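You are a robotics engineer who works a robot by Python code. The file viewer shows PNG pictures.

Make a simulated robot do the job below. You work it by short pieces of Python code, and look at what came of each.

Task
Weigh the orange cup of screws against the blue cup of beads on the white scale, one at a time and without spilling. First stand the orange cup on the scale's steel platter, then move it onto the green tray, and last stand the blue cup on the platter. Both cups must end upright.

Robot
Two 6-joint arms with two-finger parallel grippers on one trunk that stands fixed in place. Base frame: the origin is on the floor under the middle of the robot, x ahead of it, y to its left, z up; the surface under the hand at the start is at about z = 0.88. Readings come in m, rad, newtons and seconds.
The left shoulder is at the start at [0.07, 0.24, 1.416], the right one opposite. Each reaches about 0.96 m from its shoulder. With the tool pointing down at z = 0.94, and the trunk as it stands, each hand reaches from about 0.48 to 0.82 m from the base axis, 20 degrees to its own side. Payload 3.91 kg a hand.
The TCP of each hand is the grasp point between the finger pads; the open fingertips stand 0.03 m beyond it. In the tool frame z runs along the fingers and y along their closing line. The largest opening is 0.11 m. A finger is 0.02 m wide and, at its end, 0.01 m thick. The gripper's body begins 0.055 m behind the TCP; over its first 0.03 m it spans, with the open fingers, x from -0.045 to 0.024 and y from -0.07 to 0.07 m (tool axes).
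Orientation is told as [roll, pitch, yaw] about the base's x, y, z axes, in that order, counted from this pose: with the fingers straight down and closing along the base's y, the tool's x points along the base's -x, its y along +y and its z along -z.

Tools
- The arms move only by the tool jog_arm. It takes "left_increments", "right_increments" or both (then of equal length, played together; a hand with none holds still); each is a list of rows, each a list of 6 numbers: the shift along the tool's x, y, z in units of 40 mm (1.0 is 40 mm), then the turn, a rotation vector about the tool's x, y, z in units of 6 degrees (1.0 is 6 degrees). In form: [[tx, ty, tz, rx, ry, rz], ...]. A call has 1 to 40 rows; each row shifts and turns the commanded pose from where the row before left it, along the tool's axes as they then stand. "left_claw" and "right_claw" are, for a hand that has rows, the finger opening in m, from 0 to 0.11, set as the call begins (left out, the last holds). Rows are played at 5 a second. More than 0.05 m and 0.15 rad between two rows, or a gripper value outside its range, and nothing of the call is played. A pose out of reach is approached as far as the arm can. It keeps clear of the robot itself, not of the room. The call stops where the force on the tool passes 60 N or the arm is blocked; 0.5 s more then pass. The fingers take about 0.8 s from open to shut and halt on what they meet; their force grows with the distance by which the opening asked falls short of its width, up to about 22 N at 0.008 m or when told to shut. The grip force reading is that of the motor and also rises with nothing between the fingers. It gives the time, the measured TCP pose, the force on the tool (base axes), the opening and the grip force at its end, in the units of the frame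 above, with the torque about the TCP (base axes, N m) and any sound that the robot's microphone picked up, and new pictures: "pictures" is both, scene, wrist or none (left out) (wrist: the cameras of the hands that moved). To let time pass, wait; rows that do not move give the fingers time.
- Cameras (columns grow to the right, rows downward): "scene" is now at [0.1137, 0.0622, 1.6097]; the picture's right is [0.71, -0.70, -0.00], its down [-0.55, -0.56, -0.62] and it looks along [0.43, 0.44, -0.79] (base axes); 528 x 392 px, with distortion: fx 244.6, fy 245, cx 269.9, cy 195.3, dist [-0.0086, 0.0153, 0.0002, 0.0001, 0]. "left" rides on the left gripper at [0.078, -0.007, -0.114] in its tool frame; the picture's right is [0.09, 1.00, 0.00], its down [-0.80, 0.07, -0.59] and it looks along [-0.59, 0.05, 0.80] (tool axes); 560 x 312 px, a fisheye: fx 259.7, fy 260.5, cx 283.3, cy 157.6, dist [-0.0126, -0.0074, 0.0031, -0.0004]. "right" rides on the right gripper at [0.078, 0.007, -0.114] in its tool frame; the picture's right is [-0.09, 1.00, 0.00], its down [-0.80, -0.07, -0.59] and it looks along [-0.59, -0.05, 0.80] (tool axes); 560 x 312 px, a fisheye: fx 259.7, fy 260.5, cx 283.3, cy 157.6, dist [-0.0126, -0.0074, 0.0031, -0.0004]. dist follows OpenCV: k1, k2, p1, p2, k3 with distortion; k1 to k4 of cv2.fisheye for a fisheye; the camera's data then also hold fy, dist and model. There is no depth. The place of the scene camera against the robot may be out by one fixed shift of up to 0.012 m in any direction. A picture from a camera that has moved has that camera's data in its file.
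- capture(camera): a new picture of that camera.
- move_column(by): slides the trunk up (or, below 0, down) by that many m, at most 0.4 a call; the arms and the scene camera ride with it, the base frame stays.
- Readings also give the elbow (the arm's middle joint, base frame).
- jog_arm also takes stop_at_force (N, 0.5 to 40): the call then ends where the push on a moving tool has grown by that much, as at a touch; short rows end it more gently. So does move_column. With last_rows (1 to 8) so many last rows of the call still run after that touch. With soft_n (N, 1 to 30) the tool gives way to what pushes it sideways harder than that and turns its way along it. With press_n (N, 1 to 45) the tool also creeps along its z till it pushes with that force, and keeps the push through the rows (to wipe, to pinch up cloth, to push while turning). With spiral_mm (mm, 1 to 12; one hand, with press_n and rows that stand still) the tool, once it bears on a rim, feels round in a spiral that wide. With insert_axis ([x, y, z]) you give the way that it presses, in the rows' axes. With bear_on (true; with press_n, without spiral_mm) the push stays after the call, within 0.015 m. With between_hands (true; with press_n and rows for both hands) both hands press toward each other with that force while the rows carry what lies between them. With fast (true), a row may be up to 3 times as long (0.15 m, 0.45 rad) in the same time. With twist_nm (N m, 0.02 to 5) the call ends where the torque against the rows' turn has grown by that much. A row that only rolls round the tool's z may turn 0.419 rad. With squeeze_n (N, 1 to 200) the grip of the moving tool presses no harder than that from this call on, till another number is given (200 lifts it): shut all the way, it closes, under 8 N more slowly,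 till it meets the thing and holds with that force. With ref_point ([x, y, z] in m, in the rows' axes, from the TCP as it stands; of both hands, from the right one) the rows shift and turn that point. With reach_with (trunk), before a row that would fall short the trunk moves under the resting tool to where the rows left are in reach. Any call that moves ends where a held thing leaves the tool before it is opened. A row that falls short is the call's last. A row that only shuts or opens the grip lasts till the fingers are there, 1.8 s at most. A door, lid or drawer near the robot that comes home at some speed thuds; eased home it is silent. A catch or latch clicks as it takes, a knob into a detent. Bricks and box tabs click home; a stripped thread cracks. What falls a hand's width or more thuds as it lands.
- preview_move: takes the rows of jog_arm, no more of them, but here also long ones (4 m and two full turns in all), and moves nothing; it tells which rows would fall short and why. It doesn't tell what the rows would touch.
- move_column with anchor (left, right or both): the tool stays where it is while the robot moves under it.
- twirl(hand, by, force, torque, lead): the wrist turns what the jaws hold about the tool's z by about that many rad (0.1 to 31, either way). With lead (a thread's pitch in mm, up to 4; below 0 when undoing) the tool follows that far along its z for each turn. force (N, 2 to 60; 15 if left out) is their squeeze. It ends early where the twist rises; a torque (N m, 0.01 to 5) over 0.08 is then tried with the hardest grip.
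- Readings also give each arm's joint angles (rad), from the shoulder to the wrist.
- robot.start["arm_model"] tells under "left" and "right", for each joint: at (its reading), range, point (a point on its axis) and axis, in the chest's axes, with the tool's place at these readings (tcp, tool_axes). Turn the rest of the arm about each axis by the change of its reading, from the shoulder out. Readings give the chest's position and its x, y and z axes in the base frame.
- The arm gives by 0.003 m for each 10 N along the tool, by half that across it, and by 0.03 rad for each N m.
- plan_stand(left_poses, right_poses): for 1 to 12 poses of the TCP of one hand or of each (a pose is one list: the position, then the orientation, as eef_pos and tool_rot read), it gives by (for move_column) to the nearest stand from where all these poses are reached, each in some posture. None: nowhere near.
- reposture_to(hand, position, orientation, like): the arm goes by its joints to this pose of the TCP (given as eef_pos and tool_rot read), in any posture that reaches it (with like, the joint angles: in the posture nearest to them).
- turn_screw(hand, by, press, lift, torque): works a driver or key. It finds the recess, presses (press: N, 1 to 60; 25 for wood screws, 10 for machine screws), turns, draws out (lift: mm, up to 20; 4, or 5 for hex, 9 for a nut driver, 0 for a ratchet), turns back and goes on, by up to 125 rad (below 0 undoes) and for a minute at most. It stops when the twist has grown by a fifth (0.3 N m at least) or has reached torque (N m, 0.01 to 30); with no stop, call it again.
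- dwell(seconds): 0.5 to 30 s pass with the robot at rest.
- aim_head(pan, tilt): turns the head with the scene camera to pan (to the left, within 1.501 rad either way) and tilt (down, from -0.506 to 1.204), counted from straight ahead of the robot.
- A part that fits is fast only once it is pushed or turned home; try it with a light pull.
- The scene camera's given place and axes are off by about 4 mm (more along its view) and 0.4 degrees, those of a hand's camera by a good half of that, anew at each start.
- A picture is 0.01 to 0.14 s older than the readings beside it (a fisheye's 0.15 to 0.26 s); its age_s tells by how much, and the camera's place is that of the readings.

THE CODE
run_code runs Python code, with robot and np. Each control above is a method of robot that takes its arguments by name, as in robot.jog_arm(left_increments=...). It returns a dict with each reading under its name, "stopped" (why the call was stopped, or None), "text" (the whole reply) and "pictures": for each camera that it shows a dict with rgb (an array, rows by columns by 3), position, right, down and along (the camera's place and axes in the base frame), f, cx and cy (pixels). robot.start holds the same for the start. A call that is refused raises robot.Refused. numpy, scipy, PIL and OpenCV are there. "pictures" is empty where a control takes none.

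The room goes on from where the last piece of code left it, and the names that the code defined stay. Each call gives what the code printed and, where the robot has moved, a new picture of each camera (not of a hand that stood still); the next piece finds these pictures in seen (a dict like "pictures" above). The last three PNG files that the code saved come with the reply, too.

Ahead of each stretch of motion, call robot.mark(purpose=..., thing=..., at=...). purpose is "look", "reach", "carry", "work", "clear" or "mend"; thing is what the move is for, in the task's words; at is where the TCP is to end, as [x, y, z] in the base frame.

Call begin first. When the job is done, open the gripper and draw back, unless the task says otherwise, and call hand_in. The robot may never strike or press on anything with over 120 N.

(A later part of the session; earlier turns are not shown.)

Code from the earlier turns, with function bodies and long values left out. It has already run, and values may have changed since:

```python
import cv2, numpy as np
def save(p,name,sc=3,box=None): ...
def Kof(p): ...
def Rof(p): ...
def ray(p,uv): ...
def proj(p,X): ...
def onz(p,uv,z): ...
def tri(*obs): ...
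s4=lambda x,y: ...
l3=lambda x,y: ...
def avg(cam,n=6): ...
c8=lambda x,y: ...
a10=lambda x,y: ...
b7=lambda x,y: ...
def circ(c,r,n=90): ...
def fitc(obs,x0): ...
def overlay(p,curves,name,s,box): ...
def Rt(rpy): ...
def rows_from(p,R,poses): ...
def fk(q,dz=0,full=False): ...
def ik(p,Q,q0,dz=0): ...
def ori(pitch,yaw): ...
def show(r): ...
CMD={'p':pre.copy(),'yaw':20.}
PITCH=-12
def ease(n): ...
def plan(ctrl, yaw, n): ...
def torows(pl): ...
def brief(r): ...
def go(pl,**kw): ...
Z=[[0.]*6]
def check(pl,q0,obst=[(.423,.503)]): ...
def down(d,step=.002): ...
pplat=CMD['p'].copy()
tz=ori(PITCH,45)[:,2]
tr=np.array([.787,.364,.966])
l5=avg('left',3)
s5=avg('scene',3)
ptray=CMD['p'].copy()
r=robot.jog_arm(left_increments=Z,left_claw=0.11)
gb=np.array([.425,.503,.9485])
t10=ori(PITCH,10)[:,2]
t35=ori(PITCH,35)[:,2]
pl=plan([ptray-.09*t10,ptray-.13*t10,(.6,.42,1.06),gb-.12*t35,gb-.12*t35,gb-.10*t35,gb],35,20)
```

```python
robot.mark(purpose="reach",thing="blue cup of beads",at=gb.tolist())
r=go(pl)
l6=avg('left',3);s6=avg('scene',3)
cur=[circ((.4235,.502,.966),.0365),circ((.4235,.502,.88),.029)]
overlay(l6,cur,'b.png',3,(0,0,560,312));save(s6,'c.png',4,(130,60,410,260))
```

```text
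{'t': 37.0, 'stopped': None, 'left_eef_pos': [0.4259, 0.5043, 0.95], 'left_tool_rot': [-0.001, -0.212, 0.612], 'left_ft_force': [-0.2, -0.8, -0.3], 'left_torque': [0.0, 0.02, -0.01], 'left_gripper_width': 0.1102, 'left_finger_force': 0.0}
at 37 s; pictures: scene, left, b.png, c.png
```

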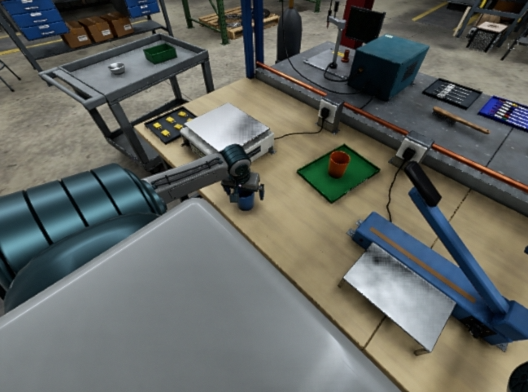

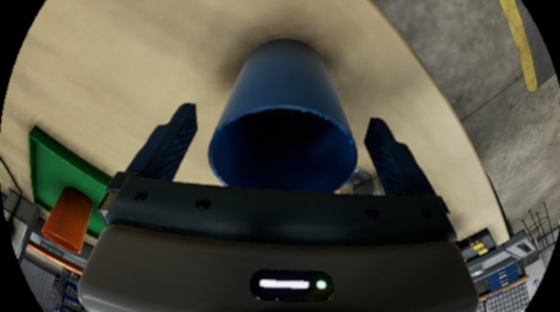

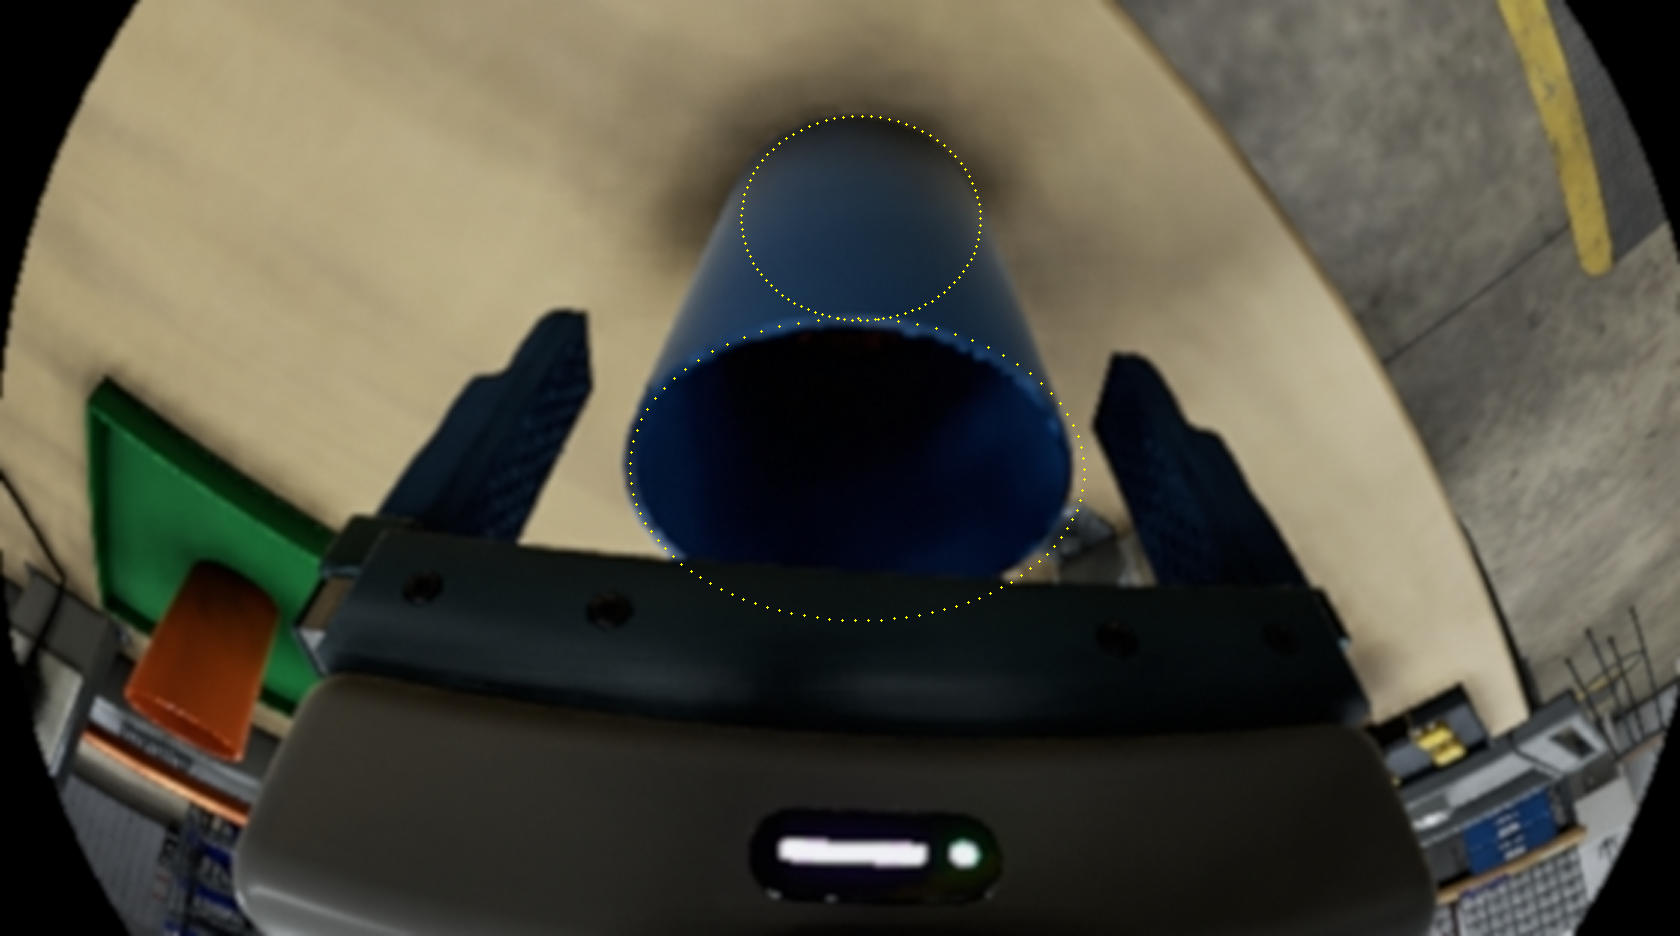

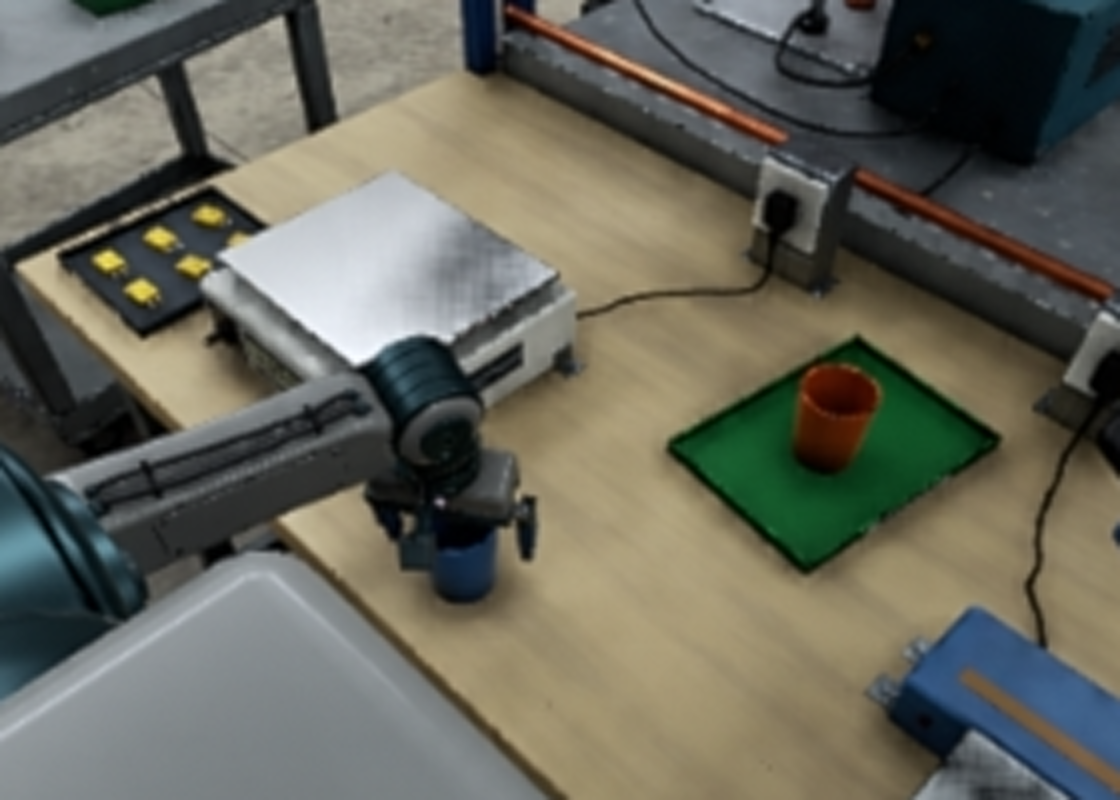

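```python
r=robot.jog_arm(left_increments=Z*2,left_claw=0.0,squeeze_n=14);brief(r)
pb=np.array([.583,.797,1.069])
pl=plan([(.425,.503,1.05),(.46,.50,1.13),(.55,.68,1.14),(.583,.797,1.13),pb],45,19)
check(pl,r['left_joint angles'],[])
print(robot.preview_move(left_increments=torows(pl))['text'])
```

```text
{'t': 39.5, 'stopped': None, 'left_eef_pos': [0.4253, 0.5032, 0.9498], 'left_tool_rot': [-0.001, -0.21, 0.612], 'left_ft_force': [-0.3, 0.7, 1.4], 'left_torque': [0.01, 0.02, 0.01], 'left_gripper_width': 0.072, 'left_finger_force': 12.6}
[0.425 0.503 0.952] 35 bottom 0.886 d [] [-0.191  0.846  0.     1.876  0.67  -1.445  0.848] 0.0
[0.425 0.503 0.961] 35 bottom 0.895 d [] [-0.191  0.868  0.     1.893  0.688 -1.456  0.867] 0.0
[0.426 0.503 0.976] 36 bottom 0.91 d [] [-0.187  0.903  0.     1.919  0.718 -1.472  0.898] 0.0
[0.429 0.504 0.997] 36 bottom 0.931 d [] [-0.177  0.949  0.     1.946  0.761 -1.493  0.935] 0.0
[0.434 0.508 1.022] 37 bottom 0.956 d [] [-0.154  1.005  0.     1.965  0.817 -1.515  0.97 ] 0.0
[0.444 0.518 1.048] 37 bottom 0.982 d [] [-0.114  1.06   0.     1.962  0.88  -1.536  0.987] 0.0
[0.458 0.536 1.073] 38 bottom 1.007 d [] [-0.056  1.102  0.     1.924  0.936 -1.557  0.971] 0.0
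[0.475 0.561 1.093] 39 bottom 1.027 d [] [ 0.016  1.118  0.     1.852  0.97  -1.582  0.919] 0.0
[0.493 0.591 1.107] 40 bottom 1.041 d [] [ 0.099  1.108  0.     1.755  0.973 -1.612  0.841] 0.0
[0.51  0.623 1.115] 40 bottom 1.049 d [] [ 0.19   1.081  0.     1.639  0.949 -1.64   0.746] 0.0
[0.527 0.657 1.12 ] 41 bottom 1.054 d [] [ 0.286  1.046  0.     1.511  0.902 -1.66   0.644] 0.0
[0.542 0.689 1.121] 42 bottom 1.055 d [] [ 0.383  1.009  0.     1.374  0.842 -1.665  0.54 ] 0.0
[0.555 0.72  1.119] 43 bottom 1.053 d [] [ 0.479  0.973  0.     1.232  0.774 -1.654  0.44 ] 0.0
[0.566 0.748 1.114] 43 bottom 1.048 d [] [ 0.571  0.941  0.     1.088  0.705 -1.626  0.349] 0.0
[0.574 0.77  1.105] 44 bottom 1.039 d [] [ 0.654  0.913  0.     0.95   0.642 -1.583  0.27 ] 0.0
[0.58  0.787 1.094] 44 bottom 1.028 d [] [ 0.718  0.891  0.     0.831  0.592 -1.533  0.211] 0.0
[0.582 0.795 1.081] 45 bottom 1.015 d [] [ 0.751  0.876  0.     0.753  0.564 -1.491  0.18 ] 0.0
[0.583 0.797 1.072] 45 bottom 1.006 d [] [ 0.758  0.868  0.     0.722  0.555 -1.467  0.171] 0.0
[0.583 0.797 1.069] 45 bottom 1.003 d [] [ 0.758  0.865  0.     0.715  0.554 -1.46   0.17 ] 0.0
every row is in reach
at 40 s; pictures: scene, left
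```

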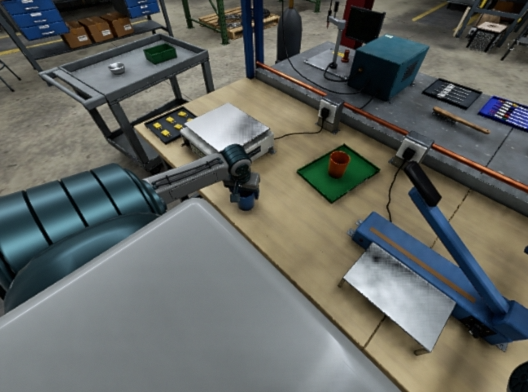

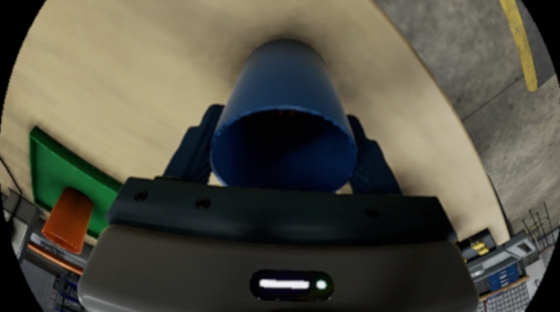

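```python
robot.mark(purpose="carry",thing="blue cup of beads",at=[.583,.797,1.059])
r=go(pl)
if not r['stopped'] and np.linalg.norm(np.array(r['left_eef_pos'])-pb)<.006 and r['left_gripper_width']>.06:
    r=go(down(.02),stop_at_force=2.5)
```

```text
{'t': 44.4, 'stopped': None, 'left_eef_pos': [0.5841, 0.7983, 1.0687], 'left_tool_rot': [0.0, -0.204, 0.784], 'left_ft_force': [-0.4, -0.9, -0.3], 'left_torque': [0.03, 0.01, 0.01], 'left_gripper_width': 0.0719, 'left_finger_force': 12.9}
{'t': 46.6, 'stopped': "stopped in row 9 (left hand): the force on the tool changed by as much as was asked; the commanded pose now lies on the row's line, as far along as the tool got", 'left_eef_pos': [0.5837, 0.7971, 1.059], 'left_tool_rot': [0.0, -0.204, 0.784], 'left_ft_force': [-0.1, -0.3, 2.3], 'left_torque': [-0.01, -0.03, -0.02], 'left_gripper_width': 0.0722, 'left_finger_force': 13.2}
  > stopped in row 9 (left hand): the force on the tool changed by as much as was asked; the commanded pose now lies on the row's line, as far along as the tool got
at 47 s; pictures: scene, left
```

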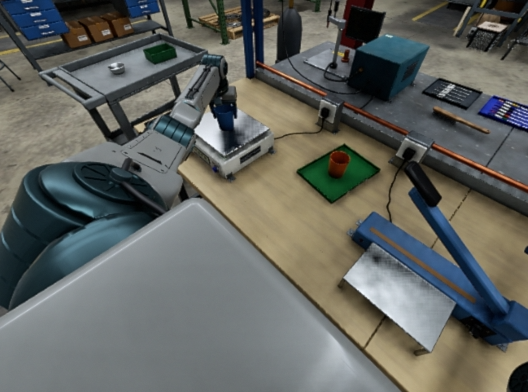

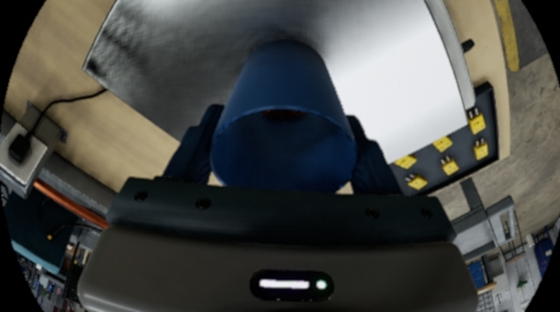

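```python
pe=np.array([.535,.745,1.215])
pl=plan([CMD['p']-.10*tz,pe],45,8)
pv=robot.preview_move(left_increments=torows(pl))['text'];print(pv)
robot.mark(purpose="clear",thing="blue cup of beads",at=pe.tolist())
r=robot.jog_arm(left_increments=Z,left_claw=0.11);brief(r)
if r['left_gripper_width']>.095 and 'every row' in pv:
    r=go(pl)
l7=avg('left',3);s7=avg('scene',5)
save(l7,'b.png',3);save(s7,'c.png',5,(130,60,410,260))
```

```text
every row is in reach
{'t': 47.9, 'stopped': None, 'left_eef_pos': [0.5852, 0.7988, 1.059], 'left_tool_rot': [-0.001, -0.209, 0.786], 'left_ft_force': [0.1, 0.5, 0.2], 'left_torque': [-0.01, 0.03, 0.03], 'left_gripper_width': 0.1099, 'left_finger_force': 0.2}
{'t': 50.0, 'stopped': None, 'left_eef_pos': [0.5357, 0.7462, 1.2146], 'left_tool_rot': [0.001, -0.207, 0.784], 'left_ft_force': [-0.5, -0.4, -0.4], 'left_torque': [0.02, 0.0, -0.02], 'left_gripper_width': 0.1099, 'left_finger_force': 0.0}
at 50 s; pictures: scene, left, b.png, c.png
```

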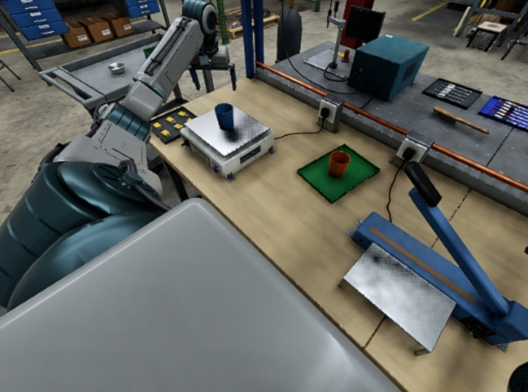

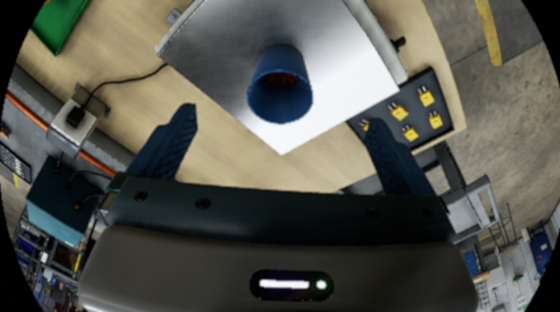

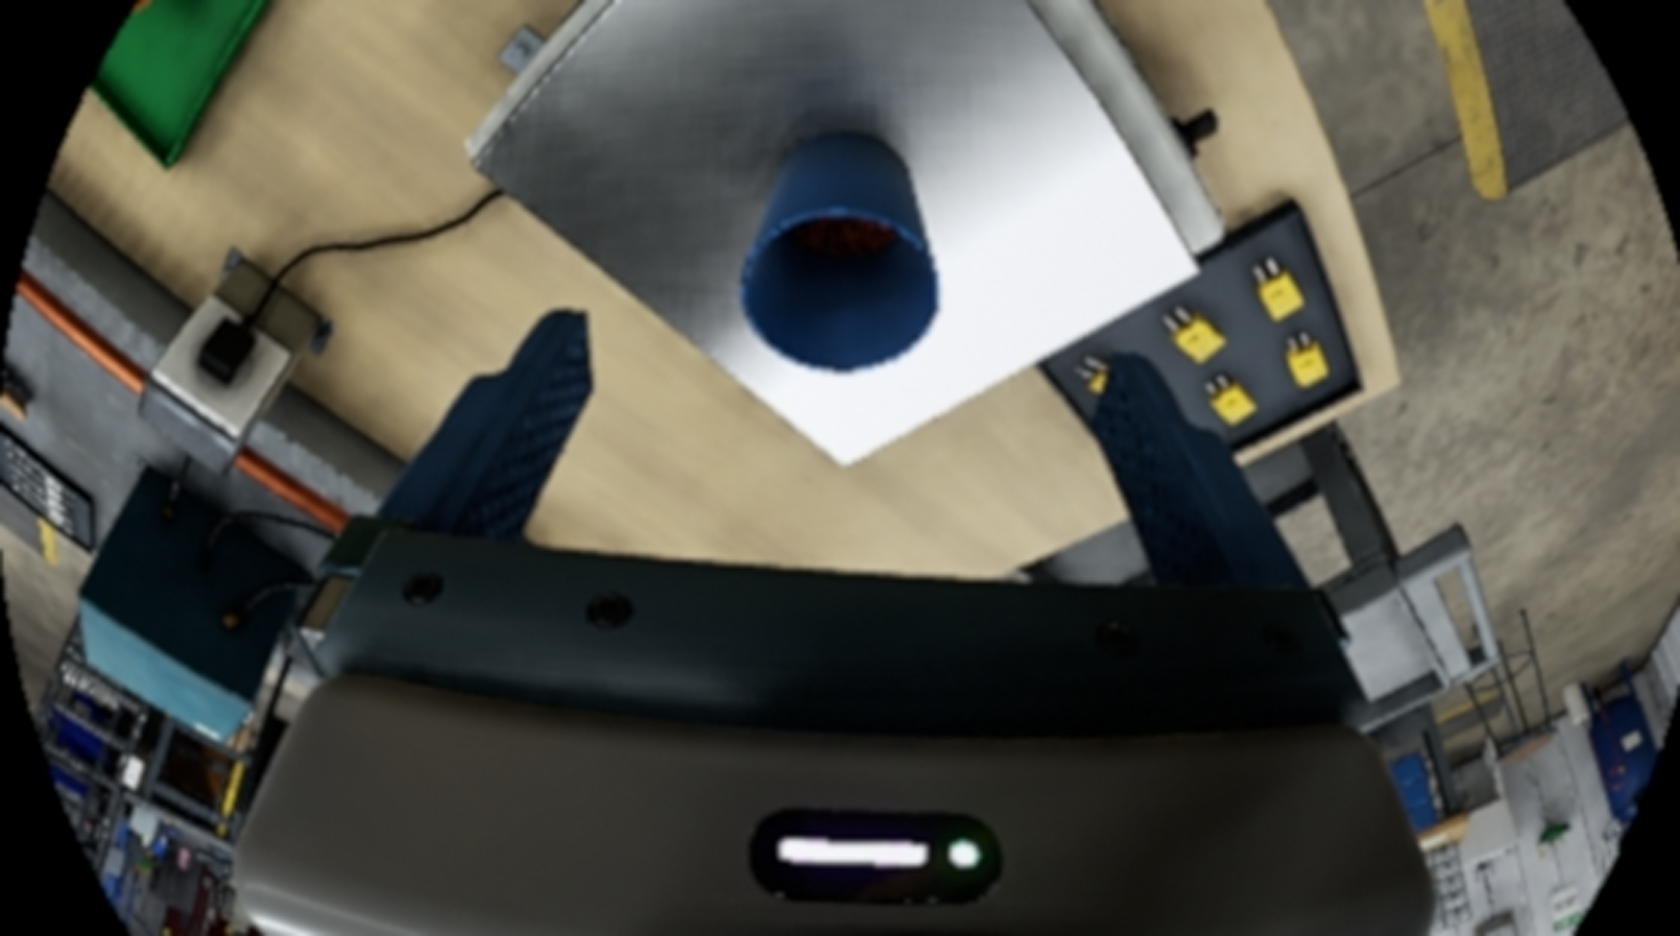

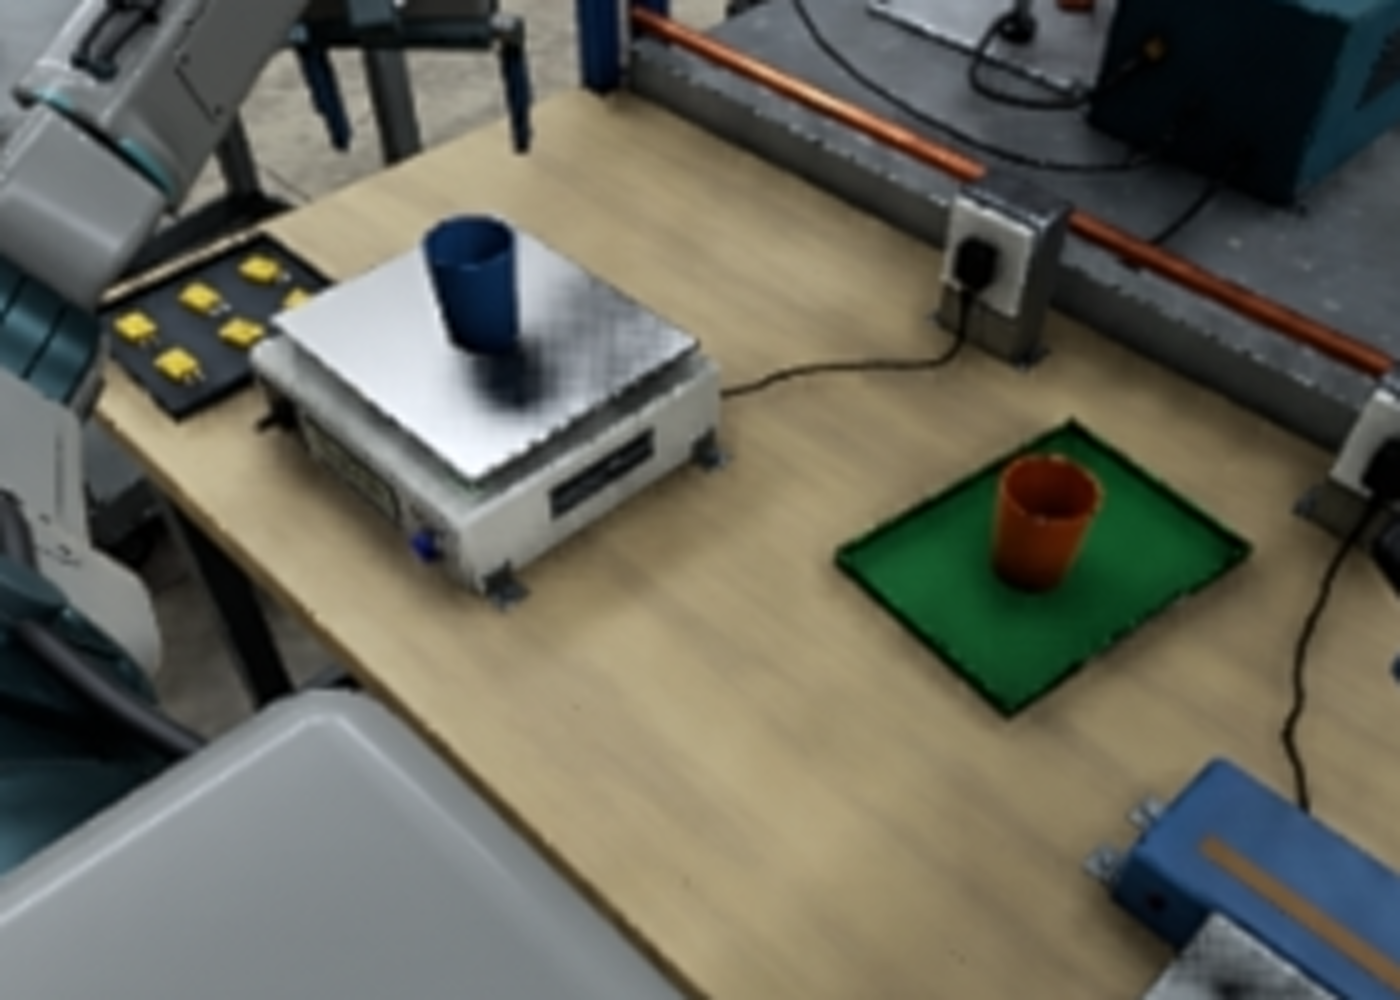

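Request:
hand_in()

```text
Handed in.
```

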